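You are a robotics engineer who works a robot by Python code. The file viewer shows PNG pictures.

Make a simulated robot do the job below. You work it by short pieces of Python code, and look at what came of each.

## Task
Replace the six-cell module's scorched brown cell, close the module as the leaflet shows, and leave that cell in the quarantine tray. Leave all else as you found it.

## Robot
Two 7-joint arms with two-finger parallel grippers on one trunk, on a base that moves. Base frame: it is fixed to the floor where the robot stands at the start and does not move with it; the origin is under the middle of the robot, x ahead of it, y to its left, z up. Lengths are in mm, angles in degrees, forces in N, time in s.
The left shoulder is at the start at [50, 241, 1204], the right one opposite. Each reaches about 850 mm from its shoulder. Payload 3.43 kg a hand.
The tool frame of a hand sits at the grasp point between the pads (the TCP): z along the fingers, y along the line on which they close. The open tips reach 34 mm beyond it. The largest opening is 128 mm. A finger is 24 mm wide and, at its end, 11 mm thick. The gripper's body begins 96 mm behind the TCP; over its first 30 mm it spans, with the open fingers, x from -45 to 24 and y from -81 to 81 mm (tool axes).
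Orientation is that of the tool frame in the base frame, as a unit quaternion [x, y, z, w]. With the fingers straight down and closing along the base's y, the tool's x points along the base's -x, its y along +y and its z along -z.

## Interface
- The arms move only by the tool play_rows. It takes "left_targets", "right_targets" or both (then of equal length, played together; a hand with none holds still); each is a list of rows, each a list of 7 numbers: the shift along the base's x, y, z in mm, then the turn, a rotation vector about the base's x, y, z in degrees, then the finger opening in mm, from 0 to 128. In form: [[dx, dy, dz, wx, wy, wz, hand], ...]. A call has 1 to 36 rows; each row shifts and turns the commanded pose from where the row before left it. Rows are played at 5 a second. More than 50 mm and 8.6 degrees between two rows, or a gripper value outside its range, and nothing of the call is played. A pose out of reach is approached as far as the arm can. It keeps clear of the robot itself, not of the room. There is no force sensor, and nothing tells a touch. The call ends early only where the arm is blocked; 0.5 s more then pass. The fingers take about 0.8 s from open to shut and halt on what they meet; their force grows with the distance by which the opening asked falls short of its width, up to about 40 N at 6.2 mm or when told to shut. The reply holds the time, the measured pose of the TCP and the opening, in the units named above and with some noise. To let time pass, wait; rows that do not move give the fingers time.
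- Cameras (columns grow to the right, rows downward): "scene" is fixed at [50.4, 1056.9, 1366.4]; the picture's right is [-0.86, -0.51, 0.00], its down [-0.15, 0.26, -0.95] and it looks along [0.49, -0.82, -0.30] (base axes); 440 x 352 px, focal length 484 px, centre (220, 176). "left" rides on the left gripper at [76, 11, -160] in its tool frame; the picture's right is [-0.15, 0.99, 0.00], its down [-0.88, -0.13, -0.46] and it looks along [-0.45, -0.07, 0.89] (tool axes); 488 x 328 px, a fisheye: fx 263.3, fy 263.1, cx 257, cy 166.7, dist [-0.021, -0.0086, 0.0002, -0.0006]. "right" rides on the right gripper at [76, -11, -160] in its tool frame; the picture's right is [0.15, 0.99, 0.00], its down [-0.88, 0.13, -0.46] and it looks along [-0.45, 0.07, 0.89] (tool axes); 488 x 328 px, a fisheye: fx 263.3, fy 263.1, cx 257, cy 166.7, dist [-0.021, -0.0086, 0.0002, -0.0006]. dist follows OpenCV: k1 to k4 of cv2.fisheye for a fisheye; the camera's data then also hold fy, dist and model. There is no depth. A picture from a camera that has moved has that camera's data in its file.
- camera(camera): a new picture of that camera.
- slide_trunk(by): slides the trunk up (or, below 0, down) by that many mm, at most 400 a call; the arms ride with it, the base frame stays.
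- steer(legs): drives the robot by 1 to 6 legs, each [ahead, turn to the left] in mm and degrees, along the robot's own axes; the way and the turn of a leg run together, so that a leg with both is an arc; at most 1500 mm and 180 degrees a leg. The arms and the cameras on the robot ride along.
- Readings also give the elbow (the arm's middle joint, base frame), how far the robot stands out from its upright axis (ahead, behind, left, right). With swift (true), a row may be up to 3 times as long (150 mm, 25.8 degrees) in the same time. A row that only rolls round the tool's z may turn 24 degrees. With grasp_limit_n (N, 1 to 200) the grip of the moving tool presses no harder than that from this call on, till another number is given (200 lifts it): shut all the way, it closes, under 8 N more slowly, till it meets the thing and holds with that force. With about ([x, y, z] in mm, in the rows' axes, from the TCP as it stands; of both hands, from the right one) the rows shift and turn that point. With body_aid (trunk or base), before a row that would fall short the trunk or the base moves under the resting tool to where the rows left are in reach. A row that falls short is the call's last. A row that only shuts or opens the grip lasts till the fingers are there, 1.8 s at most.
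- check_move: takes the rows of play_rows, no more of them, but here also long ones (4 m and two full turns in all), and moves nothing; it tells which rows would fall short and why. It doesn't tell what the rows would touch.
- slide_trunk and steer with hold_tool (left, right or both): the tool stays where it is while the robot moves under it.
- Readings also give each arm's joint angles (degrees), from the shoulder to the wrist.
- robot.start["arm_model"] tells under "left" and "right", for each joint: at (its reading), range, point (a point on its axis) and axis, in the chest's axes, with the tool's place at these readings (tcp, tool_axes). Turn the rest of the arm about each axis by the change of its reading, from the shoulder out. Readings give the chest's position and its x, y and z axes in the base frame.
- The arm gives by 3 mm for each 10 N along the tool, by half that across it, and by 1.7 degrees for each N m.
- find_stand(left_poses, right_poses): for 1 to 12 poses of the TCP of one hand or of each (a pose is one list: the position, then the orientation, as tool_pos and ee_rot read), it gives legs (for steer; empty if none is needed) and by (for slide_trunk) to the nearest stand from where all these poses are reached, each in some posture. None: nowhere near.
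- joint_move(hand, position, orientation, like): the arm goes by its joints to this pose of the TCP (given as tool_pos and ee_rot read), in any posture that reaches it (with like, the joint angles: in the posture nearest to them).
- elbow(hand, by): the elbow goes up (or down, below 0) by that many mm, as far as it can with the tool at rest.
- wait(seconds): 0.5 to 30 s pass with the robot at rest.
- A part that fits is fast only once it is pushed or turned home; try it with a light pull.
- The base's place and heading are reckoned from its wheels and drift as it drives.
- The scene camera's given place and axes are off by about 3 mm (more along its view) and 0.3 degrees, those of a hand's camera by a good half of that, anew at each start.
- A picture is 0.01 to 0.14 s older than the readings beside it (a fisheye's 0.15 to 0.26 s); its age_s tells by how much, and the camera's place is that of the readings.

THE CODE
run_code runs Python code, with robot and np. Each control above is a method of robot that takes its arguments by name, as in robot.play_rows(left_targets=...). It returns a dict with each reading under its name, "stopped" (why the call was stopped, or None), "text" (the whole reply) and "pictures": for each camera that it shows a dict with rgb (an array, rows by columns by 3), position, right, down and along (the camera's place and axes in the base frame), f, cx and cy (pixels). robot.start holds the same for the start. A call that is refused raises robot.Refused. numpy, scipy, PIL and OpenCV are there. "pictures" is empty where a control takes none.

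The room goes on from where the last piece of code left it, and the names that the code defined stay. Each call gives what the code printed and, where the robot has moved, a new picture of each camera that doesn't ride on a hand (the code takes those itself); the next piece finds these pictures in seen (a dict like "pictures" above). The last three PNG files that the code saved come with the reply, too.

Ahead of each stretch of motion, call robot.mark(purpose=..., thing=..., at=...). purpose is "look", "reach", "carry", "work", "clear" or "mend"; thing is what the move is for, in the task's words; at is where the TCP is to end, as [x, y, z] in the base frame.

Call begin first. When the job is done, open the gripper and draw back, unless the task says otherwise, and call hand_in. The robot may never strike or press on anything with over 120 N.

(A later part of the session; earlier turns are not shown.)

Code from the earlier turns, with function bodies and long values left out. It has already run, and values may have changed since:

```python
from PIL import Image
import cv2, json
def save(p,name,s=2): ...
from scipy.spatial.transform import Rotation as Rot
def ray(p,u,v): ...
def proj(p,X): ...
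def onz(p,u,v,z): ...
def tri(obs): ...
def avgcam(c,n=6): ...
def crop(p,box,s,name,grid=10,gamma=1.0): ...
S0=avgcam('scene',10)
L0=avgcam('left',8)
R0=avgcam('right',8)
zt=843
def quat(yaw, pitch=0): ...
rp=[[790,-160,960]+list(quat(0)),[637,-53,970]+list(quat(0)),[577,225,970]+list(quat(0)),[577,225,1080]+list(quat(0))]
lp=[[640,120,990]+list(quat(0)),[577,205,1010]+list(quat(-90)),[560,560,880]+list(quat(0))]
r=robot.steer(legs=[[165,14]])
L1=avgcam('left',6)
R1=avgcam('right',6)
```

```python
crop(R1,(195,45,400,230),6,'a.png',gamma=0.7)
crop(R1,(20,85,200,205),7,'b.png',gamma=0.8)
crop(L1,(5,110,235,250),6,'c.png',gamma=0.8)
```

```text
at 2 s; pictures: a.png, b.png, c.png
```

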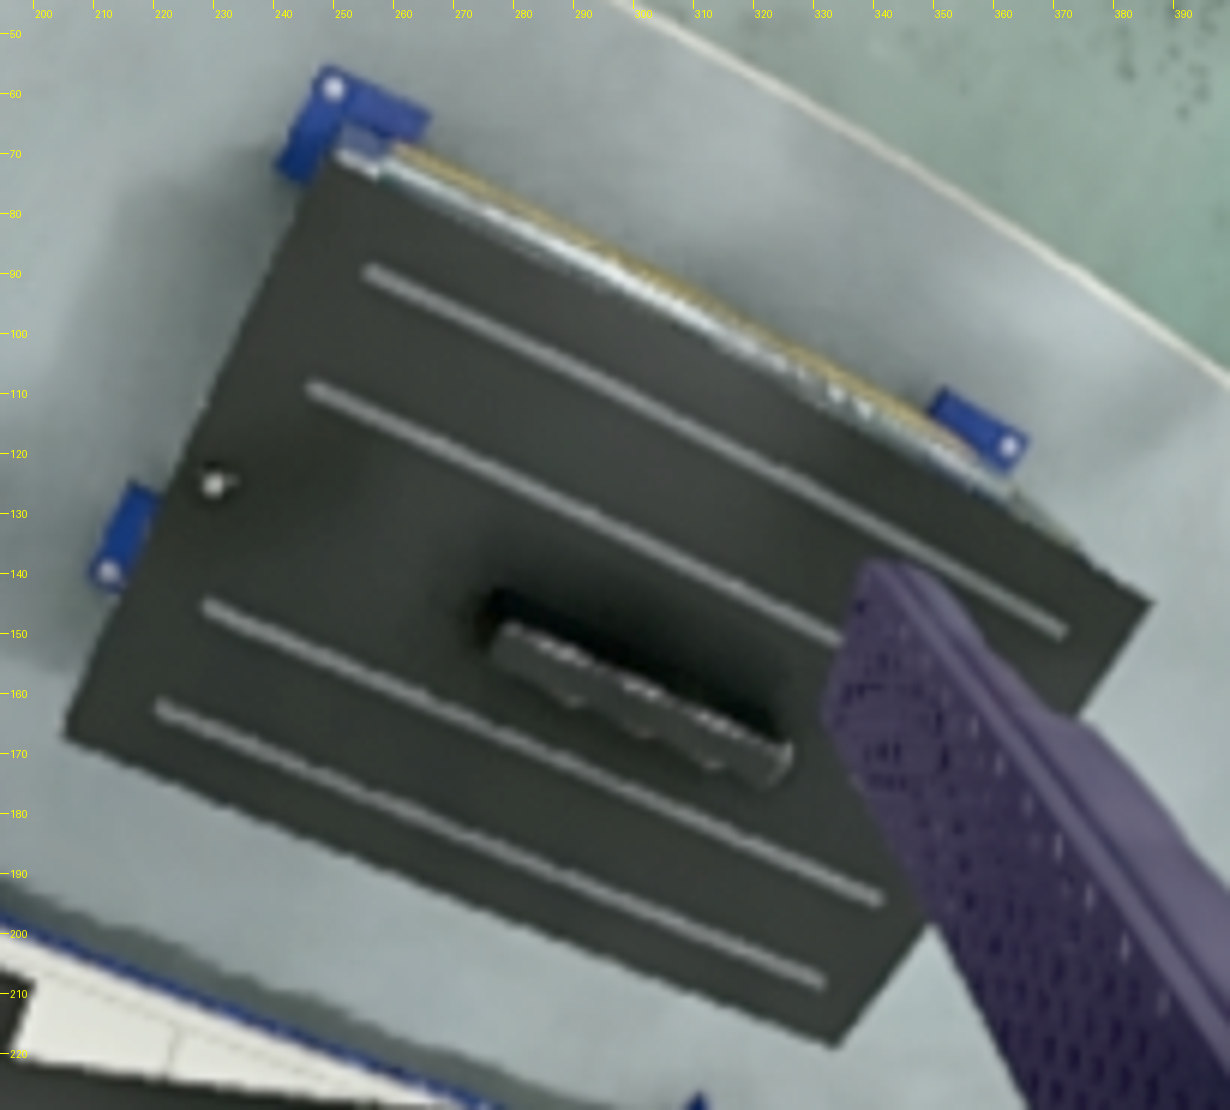

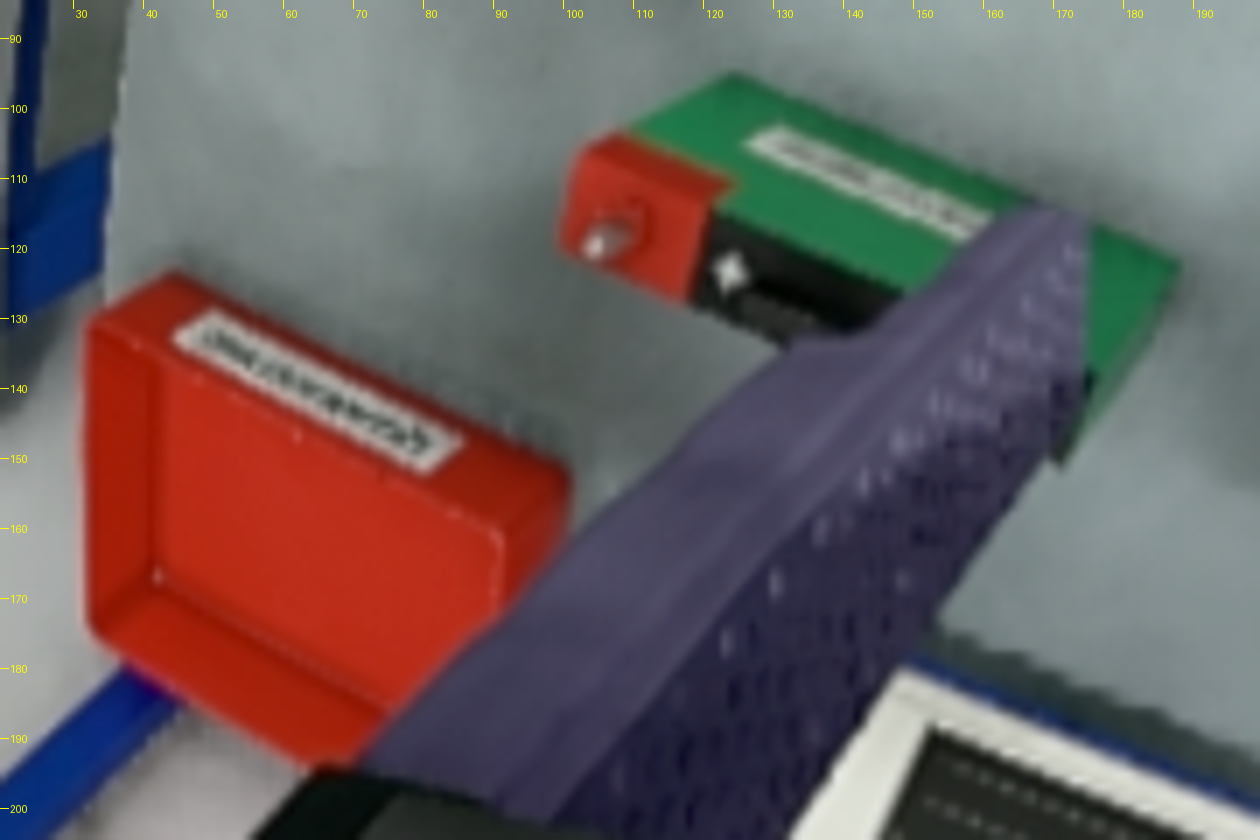

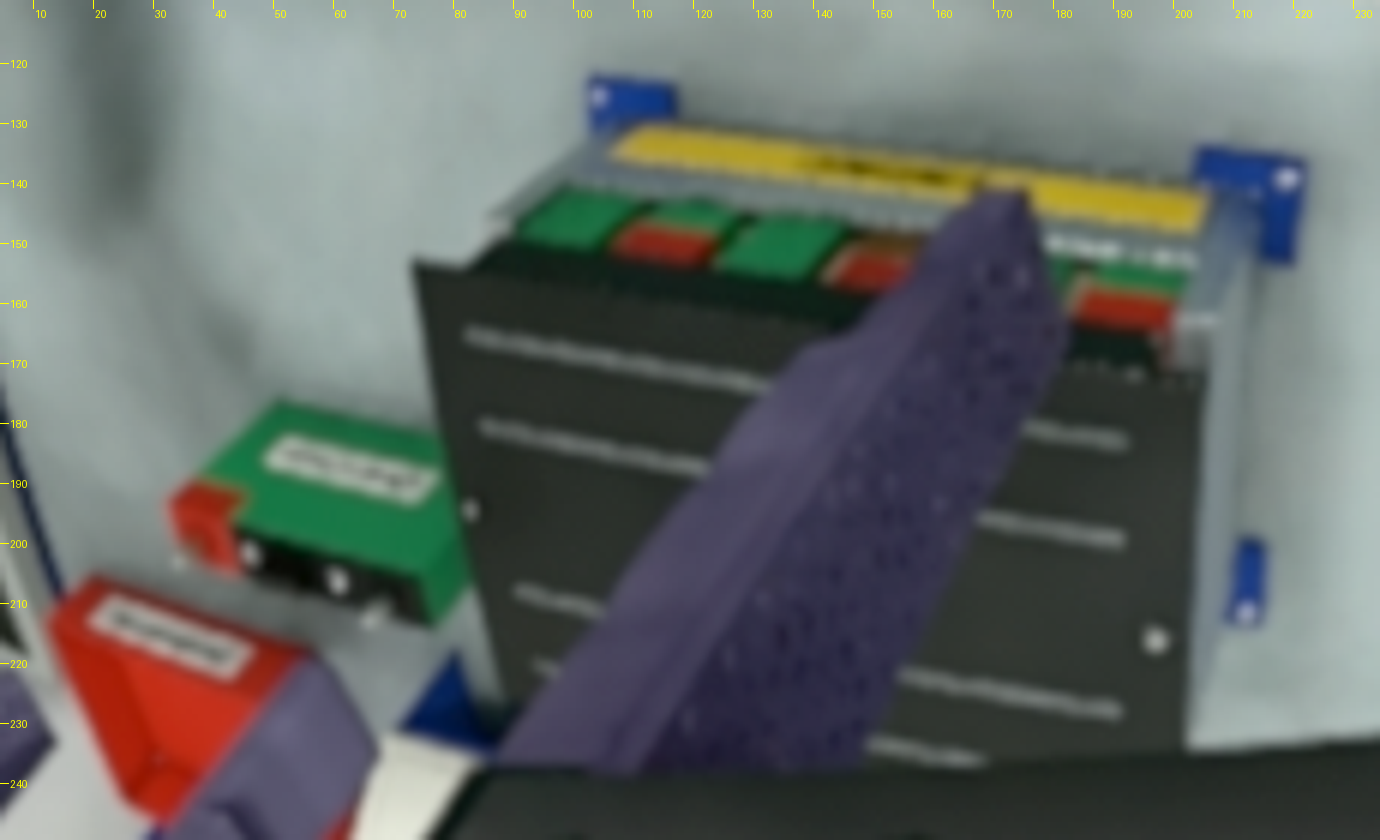

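```python
T=lambda n,o: print(n,*tri(o))
T('FR screw',[(R1,250.1,59.1),(L1,104.3,125.5)])
T('FL screw',[(R1,362.7,118.7),(L1,219,139)])
T('pin R',[(R1,230,125.2),(L1,82.8,194.5)])
T('cover FL',[(R1,387,144.8),(L1,205.8,171.5)])
T('cover FR',[(R1,249.5,70.8),(L1,73,152.7)])
T('stripe1 R',[(R1,255.3,89.3),(L1,82.3,164.9)])
T('stripe1 L',[(R1,372.2,150.2),(L1,192.3,183)])
T('stripe3 L',[(R1,341.5,194.7),(L1,191.5,228)])
T('stripe3 R',[(R1,228.5,145.2),(L1,90.3,207.8)])
T('spare bottom',[(R1,124.3,94.6),(L1,51,176)])
T('spare stud',[(R1,104.3,119.6),(L1,34.2,203)])
T('spare plus',[(R1,123.8,123.5),(L1,46.2,201.7)])
T('tray FR top',[(R1,31.7,130.7),(L1,12,213)])
T('tray FR bot',[(R1,44.3,123),(L1,20.5,205.3)])
T('tray BR in',[(R1,42,167),(L1,31,236)])
for n,(u,v) in dict(BR=(204.8,167.3),BL=(333.7,219.6),FL=(387,144.8),FR=(249.5,70.8)).items(): print(n,onz(R1,u,v,972).round(1))
for z in (990,995,1000):
  print(z,[onz(R1,u,v,z).round(1) for u,v in [(278.8,147.8),(276,154.5),(326.5,168.7),(323,176)]])
print('FR screw R0/R1',tri([(R0,290.2,145),(R1,250.1,59.1)]),tri([(R0,392.8,168),(R1,362.7,118.7)]))
print('scene handle',tri([(S0,199,204),(R1,325,172.3)]),tri([(S0,223.8,193.5),(R1,277.4,151)]))
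```

```text
FR screw [486.9  89.7 856.5] [array([0. , 0.2]), array([-0.1, -0.2])]
FL screw [499.9 335.9 856.5] [array([0. , 0.1]), array([-0.1, -0.1])]
pin R [573.6  98.2 984.2] [array([ 0., -0.]), array([0., 0.])]
cover FL [505.  333.1 979.8] [array([-0. , -0.8]), array([0.2, 0.8])]
cover FR [492.8  94.5 980.5] [array([-0. , -0.4]), array([0.1, 0.3])]
stripe1 R [513.7 111.5 981. ] [array([ 0. , -0.1]), array([0., 0.])]
stripe1 L [524.3 312.5 982.4] [array([-0. , -0.2]), array([0. , 0.1])]
stripe3 L [614.6 307.6 981.7] [array([-0. , -0.1]), array([0. , 0.1])]
stripe3 R [603.2 106.7 982.6] [array([-0. , -0.2]), array([0. , 0.1])]
spare bottom [ 634.2 -125.3  851.5] [array([0. , 0.2]), array([-0.1, -0.2])]
spare stud [ 648.4 -107.6  956.7] [array([-0. , -0.1]), array([0., 0.])]
spare plus [650.4 -75.7 939.7] [array([-0. , -0.3]), array([0.1, 0.2])]
tray FR top [ 779.4 -362.8  893.4] [array([-0. , -0.4]), array([0.1, 0.2])]
tray FR bot [ 777.8 -358.5  844.9] [array([0.1, 0.4]), array([-0.1, -0.3])]
tray BR in [ 905.9 -359.2  856.3] [array([-0. , -0.1]), array([0., 0.])]
BR [657.2  85.3 972. ]
BL [670.9 329.6 972. ]
FL [507.3 339.3 972. ]
FR [494.2  94.9 972. ]
990 [array([576.8, 173.7, 990. ]), array([587.8, 174.3, 990. ]), array([579.3, 254.7, 990. ]), array([592.5, 255.8, 990. ])]
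995 [array([575. , 172.4, 995. ]), array([585.9, 173.1, 995. ]), array([577.5, 252.3, 995. ]), array([590.5, 253.4, 995. ])]
1000 [array([ 573.2,  171.2, 1000. ]), array([ 583.9,  171.8, 1000. ]), array([ 575.7,  249.9, 1000. ]), array([ 588.5,  251. , 1000. ])]
FR screw R0/R1 (array([486.8,  91. , 839.5]), [array([-0.7,  0.3]), array([ 0.9, -0.2])]) (array([500.8, 344.3, 841.7]), [array([-0.3,  0.1]), array([ 0.4, -0. ])])
scene handle (array([581.3, 251. , 998. ]), [array([-0.5, -0.3]), array([ 0. , -0.9])]) (array([ 572.7,  169. , 1000. ]), [array([-2.2, -1.1]), array([ 0.1, -4.1])])
at 2 s; pictures: none, as the robot has not moved
```

```python
from scipy.spatial.transform import Slerp
def state(n=5):
    rs=[robot.camera(camera='scene') for _ in range(n)]
    return rs
rs=state(6); print(rs[0].keys())
print(rs[0]['text'])
print('leaf BR',onz(R1,148.5,179.5,908).round(), 'BL',onz(S0,97,242,908).round(),onz(S0,208,189.5,908).round())
yaw0=-3.2
ex=np.array([np.cos(np.radians(yaw0)),np.sin(np.radians(yaw0)),0]); ey=np.array([-ex[1],ex[0],0]); ez=np.array([0,0,1.])
def onplane(p,u,v,P0,n):
    d=ray(p,u,v); return p['position']+d*((P0-p['position'])@n)/(d@n)
print('leaf TL',onplane(S0,40.5,117,onz(S0,97,242,908),ey).round(),'TR',onplane(S0,165,95,onz(S0,208,189.5,908),ey).round())
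```

```text
dict_keys(['stopped', 'text', 'taken', 'pictures'])
taken
leaf BR [764. -15. 908.] BL [774. 364. 908.] [750. -56. 908.]
leaf TL [ 923.  356. 1169.] TR [ 899.  -64. 1167.]
at 2 s; pictures: none, as the robot has not moved
```

```python
def RR(yaw,pitch=0): return Rot.from_quat(quat(yaw,pitch))
cmd={h:[np.array(r[h+'_tool_pos'],float),Rot.from_quat(r[h+'_ee_rot']),float(r[h+'_width'])] for h in('left','right')}
last=r
from scipy.interpolate import PchipInterpolator
def plan(h,wps,step=35.,rstep=7.5,ease=True,n=None,start=None):
    """wps: list of (pos,Rot or None,width or None). Smooth path through them; returns absolute samples."""
    p,R,w=start or cmd[h]
    Ps=[np.array(p,float)];Rs=[R];Ws=[w]
    for wp in wps:
        Ps.append(np.array(wp[0],float)); Rs.append(wp[1] if len(wp)>1 and wp[1] is not None else Rs[-1]); Ws.append(wp[2] if len(wp)>2 and wp[2] is not None else Ws[-1])
    seg=[max(np.linalg.norm(Ps[i+1]-Ps[i])/step,np.degrees((Rs[i+1]*Rs[i].inv()).magnitude())/rstep,1e-3) for i in range(len(Ps)-1)]
    t=np.r_[0,np.cumsum(seg)]
    f=PchipInterpolator(t,np.array(Ps)) if len(Ps)>2 else (lambda s: Ps[0]+np.outer(s/t[-1],Ps[1]-Ps[0]))
    sl=Slerp(t,Rot.concatenate(Rs))
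    N=n or max(1,int(np.ceil(t[-1]))+(1 if ease and t[-1]>1.5 else 0))
    while True:
        wt=np.ones(N)
        if ease and N>2: wt[0]=wt[-1]=0.5
        s=np.clip(np.cumsum(wt)/wt.sum()*t[-1],0,t[-1])
        PP=f(s); Q=sl(s); WW=np.interp(s,t,Ws)
        d=np.linalg.norm(np.diff(np.vstack([Ps[0],PP]),axis=0),axis=1).max()
        if d<49 or n: break
        N+=1
    return [(PP[i],Q[i],float(WW[i])) for i in range(N)]
def torows(h,samples,start=None):
    p,R,w=start or cmd[h]; rows=[]
    for P,Q,W in samples:
        rows.append([*map(float,P-p),*map(float,(Q*R.inv()).as_rotvec(degrees=True)),float(np.clip(W,0,128))]); p,R=P,Q
    return rows
def rep(r,hs=('left','right')):
    for h in hs:
        e=(Rot.from_quat(r[h+'_ee_rot'])*cmd[h][1].inv()).as_rotvec(degrees=True)
        print(h,'pos',r[h+'_tool_pos'],'err',(np.array(r[h+'_tool_pos'])-cmd[h][0]).round(1),'rot err',e.round(1),'w',r[h+'_width'],'j',np.round(r[h+'_joint angles']).astype(int).tolist())
    print('t',r['clock'],'stopped',r['stopped'],'chest z',r['chest position'][2])
def play(left=None,right=None,quiet=False,**kw):
    global last
    S={k:list(v) for k,v in (('left',left),('right',right)) if v}
    N=max(len(v) for v in S.values())
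    for v in S.values(): v+= [v[-1]]*(N-len(v))
    for i in range(0,N,36):
        a={h+'_targets':torows(h,v[i:i+36]) for h,v in S.items()}
        r=robot.play_rows(**a,**kw); last=r
        for h,v in S.items(): cmd[h]=list(v[i:i+36][-1])
        if r['stopped']:
            print('STOPPED',r['text']); break
    if not quiet: rep(r,list(S))
    return r
def check(left=None,right=None):
    a={h+'_targets':torows(h,v) for h,v in (('left',left),('right',right)) if v}
    print(robot.check_move(**a)['text'])
Rl=RR(-8,60); cam=np.array([612,150,1175.])
tcp=cam-Rl.apply([76,-11,-160]); print(tcp, tcp+Rl.apply([0,0,34]))
pl=plan('right',[(tcp,Rl)]); print(len(pl)); check(right=pl)
```

```text
[ 788.37665938  136.31998037 1160.81793069] [ 817.53496772  132.22204737 1143.81793069]
10
every row is in reach
at 2 s; pictures: scene
```

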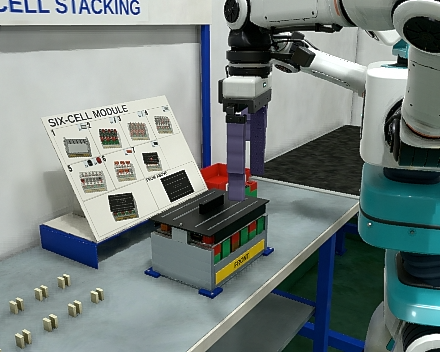

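```python
robot.mark(purpose='look',thing='leaflet',at=tcp.round().tolist())
r=play(right=pl)
robot.wait(seconds=0.5) if False else None
import time; time.sleep(0.3)
R2=avgcam('right',8)
im=Image.fromarray(R2['rgb']).rotate(180).resize((488*3,328*3),Image.LANCZOS); im.save('right.png')
```

```text
right pos [790.3, 134.6, 1162.8] err [ 1.9 -1.7  2. ] rot err [ 0.1  0.3 -0.2] w 128.0 j [115, 3, -108, 81, -122, 87, -78]
t 4.3 stopped None chest z 1204.8
at 4 s; pictures: scene, right.png
```

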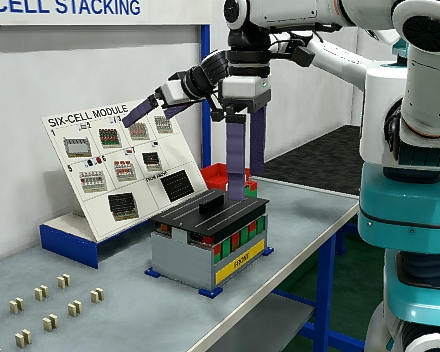

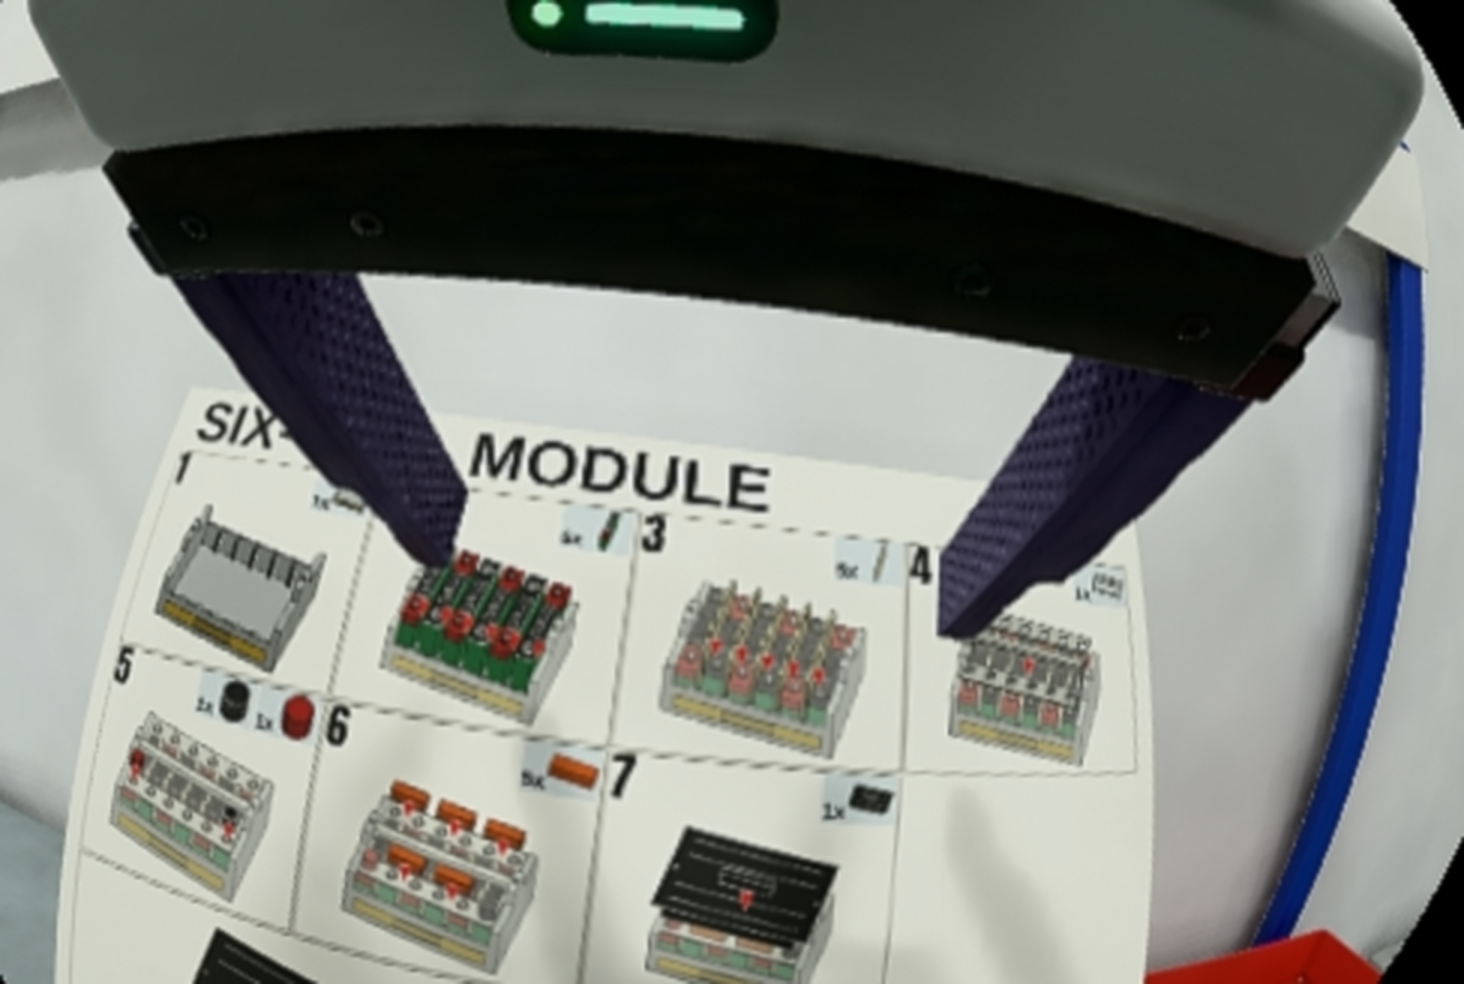

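```python
def rectify(p,O,U,V,w,h,s,name=None,gamma=1.0):
    a=(np.arange(int(w*s))+.5)/s; b=(np.arange(int(h*s))+.5)/s
    A,B=np.meshgrid(a,b); X=O+A[...,None]*U+B[...,None]*V
    uv=proj(p,X).astype(np.float32)
    if p.get('model')!='fisheye': uv-=0.5
    im=cv2.remap(p['rgb'],uv[...,0],uv[...,1],cv2.INTER_CUBIC)
    if gamma!=1: im=(255*(im/255.)**gamma).astype(np.uint8)
    if name: Image.fromarray(im).save(name)
    return im
O=np.array([915,380,1180.]); V=np.array([765,385,915.])-O; V/=np.linalg.norm(V)
im=rectify(R2,O+30*V,-ey,V,220,200,6,'a.png')
im=rectify(R2,O+30*V-195*ey,-ey,V,230,200,6,'b.png')
```

```text
at 4 s; pictures: a.png, b.png
```

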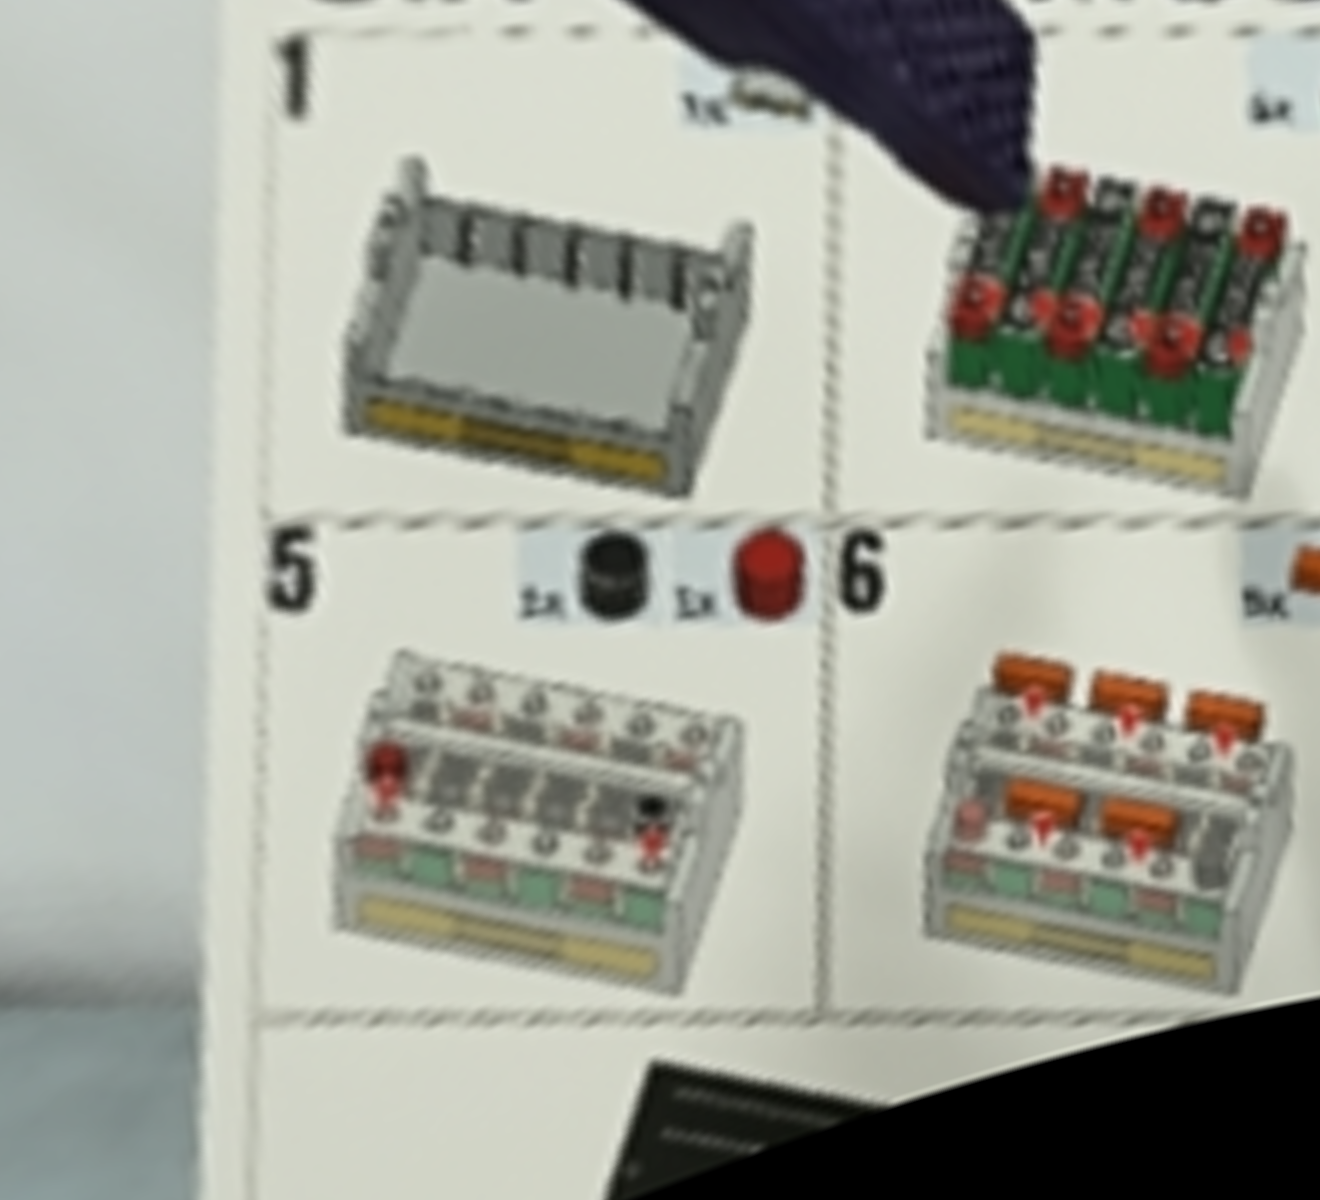

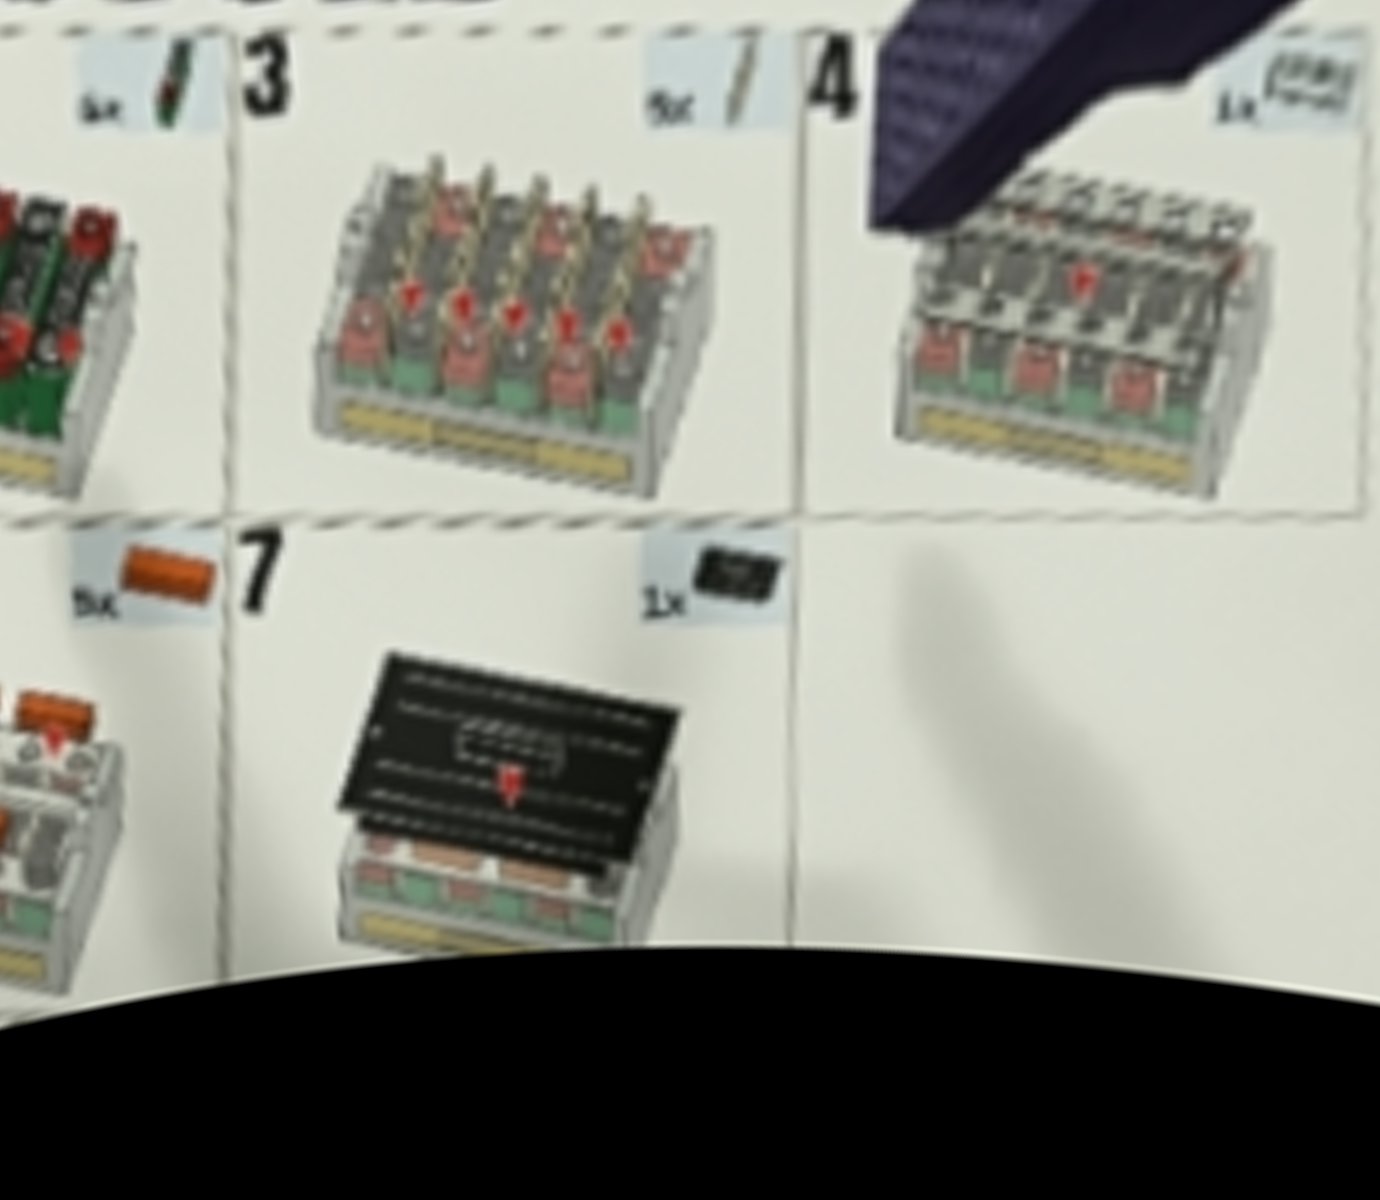

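```python
ps=[robot.camera(camera='right')['pictures']['right'] for _ in range(8)]
for p in ps: print(p['position'],p['along'],p['right'])
AM=robot.start['arm_model']
def fk(h,q):
    m=AM[h]; R=np.eye(3); t=np.zeros(3); pts=[]
    for i in range(7):
        a=np.array(m['axis'][i]); a=a/np.linalg.norm(a); p=np.array(m['point'][i])
        pts.append(R@p+t)
        Ri=Rot.from_rotvec(a*np.radians(q[i]-m['at'][i])).as_matrix()
        t=R@(p-Ri@p)+t; R=R@Ri
    C=np.array(last['chest axes']).T; c=np.array(last['chest position'])
    return C@(R@np.array(m['tcp'])+t)+c, C@R@np.array(m['tool_axes']).T,[C@p+c for p in pts]
for h in('left','right'): print(fk(h,last[h+'_joint angles'])[0],last[h+'_tool_pos'],cmd[h][0])
def follow(h,samples,q0=None):
    q=np.array(q0 if q0 is not None else last[h+'_joint angles'],float)
    for P,Q,W in samples:
        for _ in range(8):
            def res(q):
                p,R,_=fk(h,q); return np.r_[P-p,200*(Q*Rot.from_matrix(R).inv()).as_rotvec()]
            e=res(q); J=np.array([(e-res(q+np.eye(7)[i]*.01))/.01 for i in range(7)]).T
            q+=np.linalg.pinv(J)@e
    return q.round()
for y in (86.8,-93.2):
    s=plan('left',[([582,213,1080],RR(y))]); print(y,follow('left',s)); check(left=s)
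    s=plan('left',[([582,213,1080],RR(y)),([570,560,900],RR(y))]); print(y,follow('left',s)); 
for y in (86.8,-93.2,-3.2):
    s=plan('right',[([600,0,1100],RR(0)),([640,213,1000],RR(y))]); print('right',y,follow('right',s)); check(right=s)
```

```text
[ 614.3  150.7 1178.2] [ 0.9955 -0.0729 -0.0615] [ 0.0649  0.9901 -0.1242]
[ 614.3  150.7 1178.2] [ 0.9955 -0.0729 -0.0615] [ 0.0649  0.9901 -0.1242]
[ 614.3  150.7 1178.2] [ 0.9955 -0.0729 -0.0615] [ 0.0649  0.9901 -0.1242]
[ 614.3  150.7 1178.2] [ 0.9955 -0.0729 -0.0615] [ 0.0649  0.9901 -0.1242]
[ 614.3  150.7 1178.2] [ 0.9955 -0.0729 -0.0615] [ 0.0649  0.9901 -0.1242]
[ 614.3  150.7 1178.2] [ 0.9955 -0.0729 -0.0615] [ 0.0649  0.9901 -0.1242]
[ 614.3  150.7 1178.2] [ 0.9955 -0.0729 -0.0615] [ 0.0649  0.9901 -0.1242]
[ 614.3  150.7 1178.2] [ 0.9955 -0.0729 -0.0615] [ 0.0649  0.9901 -0.1242]
[ 395.99958213  395.37253526 1154.64487522] [395.7, 395.0, 1154.0] [ 395.2  395.  1154. ]
[ 790.7745003   134.93995658 1162.77108045] [790.3, 134.6, 1162.8] [ 788.37665938  136.31998037 1160.81793069]
86.8 [-34. 177.  32.  94. -23.  59. -69.]
left hand would fall short: row 9, 10, 11 (row 9: joint 1, 2 at its end (1 is at the shoulder); short by 5.0 mm and 1.0 degrees; the last pose is in reach with the trunk moved by -150.0 mm; with body_aid the robot looks for a place from which the rows are in reach)
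86.8 [ -60.  146.   11.   73.  -36.   50. -108.]
-93.2 [ -52.  160.   60.   94.  -54.   75. -227.]
left hand would fall short: row 10, 11, 12, 13, 14, 15, 16 (row 10: joint 1, 7 at its end (1 is at the shoulder); short by 18.0 mm and 7.0 degrees; the last pose is in reach with the trunk moved by -150.0 mm; with body_aid the robot looks for a place from which the rows are in reach)
-93.2 [ -72.  129.   46.   73.  -69.   65. -274.]
right 86.8 [  95.   -6.  -92.   57.  -84.   91. -189.]
right hand would fall short: row 20, 21 (row 20: joint 7 at its end (1 is at the shoulder); short by 35.0 mm and 7.0 degrees; another posture of the arm reaches the last pose; with body_aid the robot looks for a place from which the rows are in reach)
right -93.2 [ 101.   -7. -103.   57.  -73.   84.  -10.]
every row is in reach
right -3.2 [  98.   -6.  -97.   57.  -79.   88. -100.]
every row is in reach
at 4 s; pictures: scene
```

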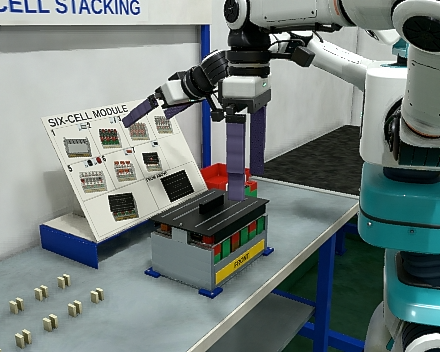

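```python
from scipy.optimize import least_squares
def ik(h,P,Q,q0,elbz=None,wq=0.02):
    lo,hi=np.array(AM[h]['range']).T
    def res(q):
        p,R,pts=fk(h,q)
        e=np.r_[P-p,200*(Q*Rot.from_matrix(R).inv()).as_rotvec(),wq*(q-q0)]
        if elbz is not None: e=np.r_[e,0.2*(pts[3][2]-elbz)]
        return e
    s=least_squares(res,np.clip(q0,lo+1,hi-1),bounds=(lo,hi))
    p,R,pts=fk(h,s.x)
    return s.x.round(),round(np.linalg.norm(p-P),1),pts[3].round()
for P in ([582,213,1010],[582,213,1090],[560,560,890],[560,560,1050]):
    for ez_ in (1150,1220,1290,1360):
        print(P,ez_,*ik('left',np.array(P,float),RR(86.8),np.array([70,40,70,80,70,90,-60.]),ez_))
print()
for ez_ in (1390,1330,1280,1230,1180):
    print(ez_,*ik('left',cmd['left'][0],cmd['left'][1],np.array(last['left_joint angles']),ez_))
```

```text
[582, 213, 1010] 1150 [ 106.  -23.  147.   33.   42.  103. -104.] 80.7 [ 457.  228. 1268.]
[582, 213, 1010] 1220 [ 110.  -23.  147.   43.   46.   99. -111.] 80.4 [ 452.  227. 1289.]
[582, 213, 1010] 1290 [ 112.  -23.  147.   49.   47.   97. -115.] 80.6 [ 448.  226. 1300.]
[582, 213, 1010] 1360 [ 114.  -23.  147.   53.   49.   95. -118.] 80.9 [ 445.  225. 1308.]
[582, 213, 1090] 1150 [111. -23. 147.  21.  40. 115. -97.] 80.0 [ 451.  226. 1292.]
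[582, 213, 1090] 1220 [ 116.  -23.  147.   34.   43.  110. -105.] 78.8 [ 441.  224. 1318.]
[582, 213, 1090] 1290 [ 119.  -23.  147.   41.   45.  107. -109.] 78.8 [ 436.  223. 1331.]
[582, 213, 1090] 1360 [ 121.  -23.  147.   46.   46.  105. -112.] 79.0 [ 431.  221. 1340.]
[560, 560, 890] 1150 [  79.  -16.   89.   76.   99.   86. -168.] 0.0 [ 461.  277. 1150.]
[560, 560, 890] 1220 [  94.  -13.  112.   76.   80.   71. -168.] 0.0 [ 465.  291. 1220.]
[560, 560, 890] 1290 [ 109.   -3.  137.   76.   54.   55. -160.] 0.0 [ 446.  335. 1290.]
[560, 560, 890] 1360 [ 114.    3.  147.   77.   40.   48. -154.] 1.7 [ 430.  361. 1314.]
[560, 560, 1050] 1150 [  80.  -10.   59.   76.  108.  115. -166.] 0.5 [ 461.  303. 1163.]
[560, 560, 1050] 1220 [  92.  -15.   78.   76.   91.  103. -168.] 0.0 [ 465.  282. 1220.]
[560, 560, 1050] 1290 [ 107.  -15.  101.   76.   73.   88. -166.] 0.0 [ 454.  279. 1290.]
[560, 560, 1050] 1360 [ 122.   -8.  126.   76.   50.   73. -158.] 0.0 [ 422.  303. 1360.]

1390 [  -2.  125.   25.  122.  -49.   87. -140.] 0.0 [ 118.  513. 1390.]
1330 [ -20.  114.   49.  122.  -56.   99. -131.] 0.0 [ 145.  550. 1330.]
1280 [ -49.  109.   84.  122.  -61.  109. -124.] 0.0 [ 174.  567. 1281.]
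1230 [ -66.  109.  103.  123.  -63.  114. -122.] 0.5 [ 189.  570. 1257.]
1180 [ -66.  109.  103.  123.  -63.  114. -122.] 1.3 [ 187.  571. 1257.]
at 4 s; pictures: none, as the robot has not moved
```

```python
for P in ([582,213,1010],[582,213,1090],[560,560,890],[560,560,1050]):
    for ez_ in (1150,1220,1290,1360):
        print(P,ez_,*ik('left',np.array(P,float),RR(86.8),np.array([90,50,-80,80,-80,90,-60.]),ez_))
print()
for ez_ in (1390,1330,1280,1230,1180):
    print(ez_,*ik('left',cmd['left'][0],cmd['left'][1],np.array([120,60,-80,120,-60,100,-130.]),ez_))
```

```text
[582, 213, 1010] 1150 [ 78.  23. -67.  98. -99. 109. -37.] 0.0 [ 408.  439. 1150.]
[582, 213, 1010] 1220 [ 93.  26. -86.  98. -87.  95. -36.] 0.0 [ 403.  453. 1220.]
[582, 213, 1010] 1290 [ 108.   25. -106.   98.  -75.   81.  -38.] 0.0 [ 395.  444. 1290.]
[582, 213, 1010] 1360 [ 123.   18. -125.   98.  -59.   66.  -45.] 0.0 [ 384.  409. 1360.]
[582, 213, 1090] 1150 [ 86.  21. -63.  94. -92. 115. -36.] 1.7 [ 417.  432. 1195.]
[582, 213, 1090] 1220 [ 92.  23. -70.  94. -87. 110. -36.] 0.0 [ 413.  438. 1220.]
[582, 213, 1090] 1290 [107.  25. -90.  94. -74.  96. -38.] 0.0 [ 394.  445. 1290.]
[582, 213, 1090] 1360 [ 123.   22. -112.   94.  -60.   82.  -45.] 0.0 [ 372.  426. 1360.]
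[560, 560, 890] 1150 [ 71.  58. -75.  76. -99.  86. -91.] 0.0 [ 260.  553. 1150.]
[560, 560, 890] 1220 [  97.   56. -117.   76.  -81.   71.  -91.] 0.0 [ 274.  553. 1220.]
[560, 560, 890] 1290 [ 113.   48. -147.   76.  -61.   58.  -96.] 0.3 [ 300.  531. 1276.]
[560, 560, 890] 1360 [ 114.   48. -147.   76.  -62.   58.  -95.] 1.7 [ 300.  532. 1277.]
[560, 560, 1050] 1150 [  74.   53.  -48.   76. -108.  115.  -92.] 0.5 [ 285.  545. 1163.]
[560, 560, 1050] 1220 [ 94.  58. -81.  76. -91. 103. -90.] 0.0 [ 267.  556. 1220.]
[560, 560, 1050] 1290 [ 120.   55. -121.   76.  -73.   88.  -92.] 0.0 [ 260.  546. 1290.]
[560, 560, 1050] 1360 [ 133.   47. -147.   76.  -57.   77.  -97.] 0.3 [ 267.  522. 1341.]

1390 [ 170.   60. -144.  122.  -53.   93. -135.] 1.6 [ 133.  533. 1363.]
1330 [ 160.   66. -130.  122.  -56.   99. -131.] 0.0 [ 145.  550. 1330.]
1280 [ 130.   71.  -96.  122.  -61.  110. -124.] 0.0 [ 175.  567. 1280.]
1230 [ 111.   71.  -74.  123.  -63.  115. -121.] 0.9 [ 191.  571. 1253.]
1180 [ 108.   71.  -71.  123.  -63.  115. -121.] 2.6 [ 190.  572. 1248.]
at 4 s; pictures: none, as the robot has not moved
```

```python
robot.mark(purpose='clear',thing='leaflet',at=[590,-110,1130])
r=play(right=plan('right',[([590,-110,1130],RR(-10),45)]))
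time.sleep(0.3)
R3=avgcam('right',4); save(R3,'right.png',3)
qg=ik('left',np.array([582,213,1075.]),RR(86.8),np.array([100,25,-85,95,-80,95,-37.]),1265)[0]; print(qg)
q0=np.array(last['left_joint angles'])
for s in np.linspace(0,1,9):
    p,R,pts=fk('left',q0+(qg-q0)*s); print(p.round(),R[:,2].round(2),pts[3].round())
```

```text
right pos [593.1, -108.9, 1129.3] err [ 3.1  1.1 -0.7] rot err [ 0.5  0.3 -0.2] w 45.0 j [116, 54, -90, 113, -67, 102, -94]
t 6.8 stopped None chest z 1204.0
[102.  26. -86.  95. -78.  98. -37.]
[ 396.  396. 1155.] [-0.  0. -1.] [ 119.  511. 1393.]
[ 397.  437. 1150.] [ 0.11 -0.15 -0.98] [  81.  539. 1333.]
[ 408.  453. 1127.] [ 0.19 -0.3  -0.93] [  75.  560. 1266.]
[ 434.  442. 1100.] [ 0.21 -0.44 -0.87] [ 102.  573. 1205.]
[ 471.  405. 1079.] [ 0.17 -0.54 -0.83] [ 156.  574. 1163.]
[ 509.  350. 1069.] [ 0.08 -0.56 -0.83] [ 226.  564. 1149.]
[ 539.  291. 1067.] [-0.01 -0.48 -0.88] [ 297.  540. 1164.]
[ 561.  242. 1069.] [-0.05 -0.29 -0.96] [ 359.  502. 1206.]
[ 580.  214. 1076.] [-0.   -0.01 -1.  ] [ 399.  450. 1265.]
at 7 s; pictures: scene, right.png
```

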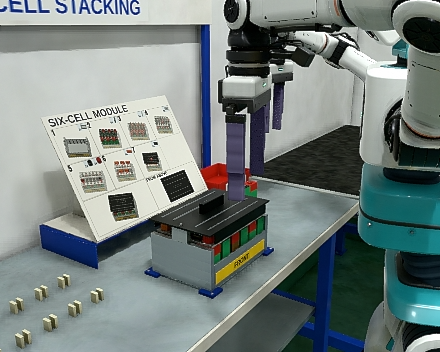

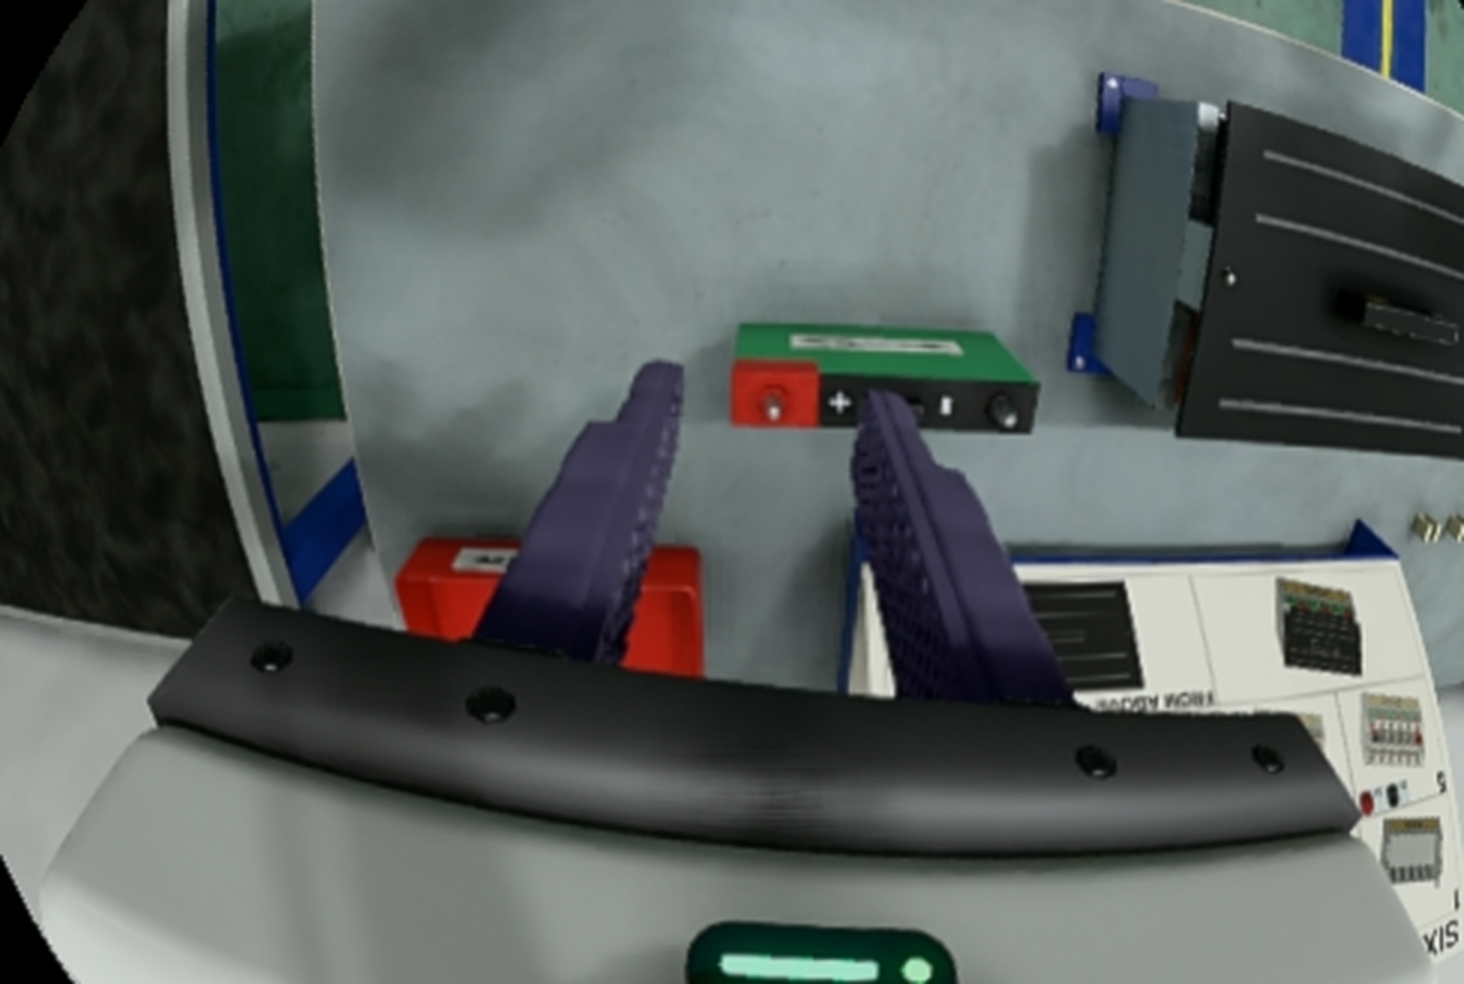

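```python
def sync(h,r=None,a=1.0):
    r=r or last
    p=np.array(r[h+'_tool_pos'],float); Q=Rot.from_quat(r[h+'_ee_rot'])
    cmd[h][0]=cmd[h][0]+a*(p-cmd[h][0]); cmd[h][1]=Rot.from_rotvec(a*(Q*cmd[h][1].inv()).as_rotvec())*cmd[h][1]
robot.mark(purpose='reach',thing='module cover',at=[582,213,1018])
r=robot.joint_move(hand='left',position=[582,213,1100],orientation=list(quat(86.8)),like=[104,26,-84,93,-77,100,-37]); last=r
cmd['left']=[np.array([582,213,1100.]),RR(86.8),128.]
rep(r)
time.sleep(0.3)
L4=avgcam('left',4); save(L4,'left.png',3)
R4=avgcam('right',4); save(R4,'right.png',3)
```

```text
Traceback (most recent call last):
  File "code18", line 7, in <module>
    r=robot.joint_move(hand='left',position=[582,213,1100],orientation=list(quat(86.8)),like=[104,26,-84,93,-77,100,-37]); last=r
Refused: it found no way there; nothing moved
at 7 s; pictures: scene
```

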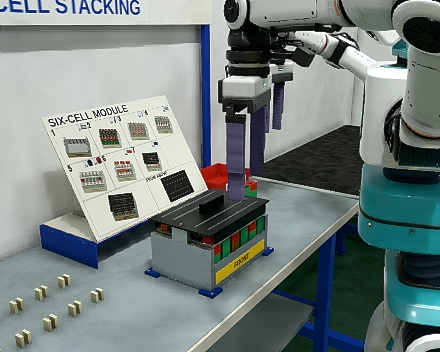

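```python
robot.mark(purpose='reach',thing='module cover',at=[582,213,1018])
done=False
for P in ([582,213,1130],[570,240,1150],[550,280,1150]):
    qg=ik('left',np.array(P,float),RR(86.8),np.array([100,25,-85,95,-80,95,-37.]),1300)[0]
    try:
        r=robot.joint_move(hand='left',position=P,orientation=[float(x) for x in quat(86.8)],like=qg.tolist()); last=r; done=True
        cmd['left']=[np.array(P,float),RR(86.8),128.]; break
    except robot.Refused as e: print(P,qg,e)
if done:
    rep(r); time.sleep(0.3)
    L4=avgcam('left',4); save(L4,'left.png',3)
    R4=avgcam('right',4); save(R4,'right.png',3)
```

```text
[582, 213, 1130] [109.  24. -86.  90. -72. 102. -39.] it found no way there; nothing moved
[570, 240, 1150] [109.  28. -83.  92. -72. 105. -40.] it found no way there; nothing moved
[550, 280, 1150] [111.  36. -84.  97. -70. 105. -43.] it found no way there; nothing moved
at 7 s; pictures: scene
```

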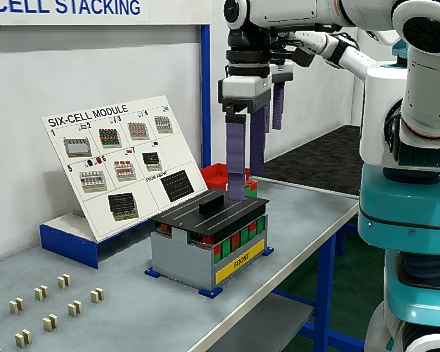

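```python
for P,y in (([582,213,1018],86.8),([582,213,1100],86.8),([582,213,1100],40),([582,213,1100],0),([582,213,1018],-3),([640,120,1000],0),([640,280,1000],86.8),([560,560,890],86.8),([500,330,1100],86.8)):
    print(P,y,robot.find_stand(left_poses=[[*P,*map(float,quat(y))]])['text'].replace('\n',' '))
    d=np.array(P)-cmd['left'][0]; w=(RR(y)*cmd['left'][1].inv()).as_rotvec(degrees=True)
    print('    ',robot.check_move(left_targets=[[*map(float,d),*map(float,w),128]])['text'])
```

```text
[582, 213, 1018] 86.8 legs: [] by: 0.0
     left hand would fall short: row 1 (row 1: joint 1, 2 at its end (1 is at the shoulder); short by 51.0 mm and 12.0 degrees; another posture of the arm reaches the last pose; with body_aid the robot looks for a place from which the rows are in reach)
[582, 213, 1100] 86.8 legs: [] by: 0.0
     left hand would fall short: row 1 (row 1: joint 1, 2 at its end (1 is at the shoulder); short by 47.0 mm and 13.0 degrees; another posture of the arm reaches the last pose; with body_aid the robot looks for a place from which the rows are in reach)
[582, 213, 1100] 40 legs: [] by: 0.0
     left hand would fall short: row 1 (row 1: joint 1, 2 at its end (1 is at the shoulder); short by 49.0 mm and 4.0 degrees; another posture of the arm reaches the last pose; with body_aid the robot looks for a place from which the rows are in reach)
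[582, 213, 1100] 0 legs: [] by: 0.0
     left hand would fall short: row 1 (row 1: joint 1, 2 at its end (1 is at the shoulder); short by 49.0 mm and 2.0 degrees; another posture of the arm reaches the last pose; with body_aid the robot looks for a place from which the rows are in reach)
[582, 213, 1018] -3 legs: [] by: 0.0
     left hand would fall short: row 1 (row 1: joint 1, 2 at its end (1 is at the shoulder); short by 53.0 mm and 3.0 degrees; another posture of the arm reaches the last pose; with body_aid the robot looks for a place from which the rows are in reach)
[640, 120, 1000] 0 legs: [[0.0, -90.0], [75.0, 0.0], [0.0, 90.0]] by: 0.0
     left hand would fall short: row 1 (row 1: joint 1, 2 at its end (1 is at the shoulder); short by 168.0 mm and 6.0 degrees; another posture of the arm reaches the last pose; with body_aid the robot looks for a place from which the rows are in reach)
[640, 280, 1000] 86.8 legs: [] by: 0.0
     left hand would fall short: row 1 (row 1: joint 1, 2 at its end (1 is at the shoulder); short by 52.0 mm and 12.0 degrees; another posture of the arm reaches the last pose; with body_aid the robot looks for a place from which the rows are in reach)
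[560, 560, 890] 86.8 legs: [[0.0, -90.0], [-75.0, 0.0], [0.0, 90.0]] by: 0.0
     every row is in reach
[500, 330, 1100] 86.8 legs: [] by: 0.0
     every row is in reach
at 7 s; pictures: scene
```

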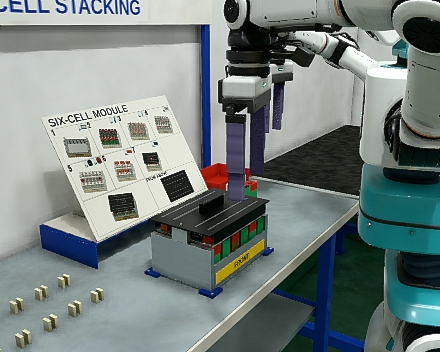

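```python
robot.mark(purpose='reach',thing='module cover',at=[582,213,1018])
done=False
for P,y in (([582,213,1100],86.8),([582,213,1075],86.8),([570,240,1120],86.8),([570,230,1110],50)):
    try:
        r=robot.joint_move(hand='left',position=P,orientation=[float(x) for x in quat(y)]); last=r; done=True
        cmd['left']=[np.array(P,float),RR(y),128.]; break
    except robot.Refused as e: print(P,y,e)
if done:
    rep(r); time.sleep(0.3)
    L4=avgcam('left',4); save(L4,'left.png',3)
    R4=avgcam('right',4); save(R4,'right.png',3)
```

```text
[582, 213, 1100] 86.8 it found no way there; nothing moved
[582, 213, 1075] 86.8 it found no way there; nothing moved
[570, 240, 1120] 86.8 it found no way there; nothing moved
[570, 230, 1110] 50 it found no way there; nothing moved
at 7 s; pictures: scene
```

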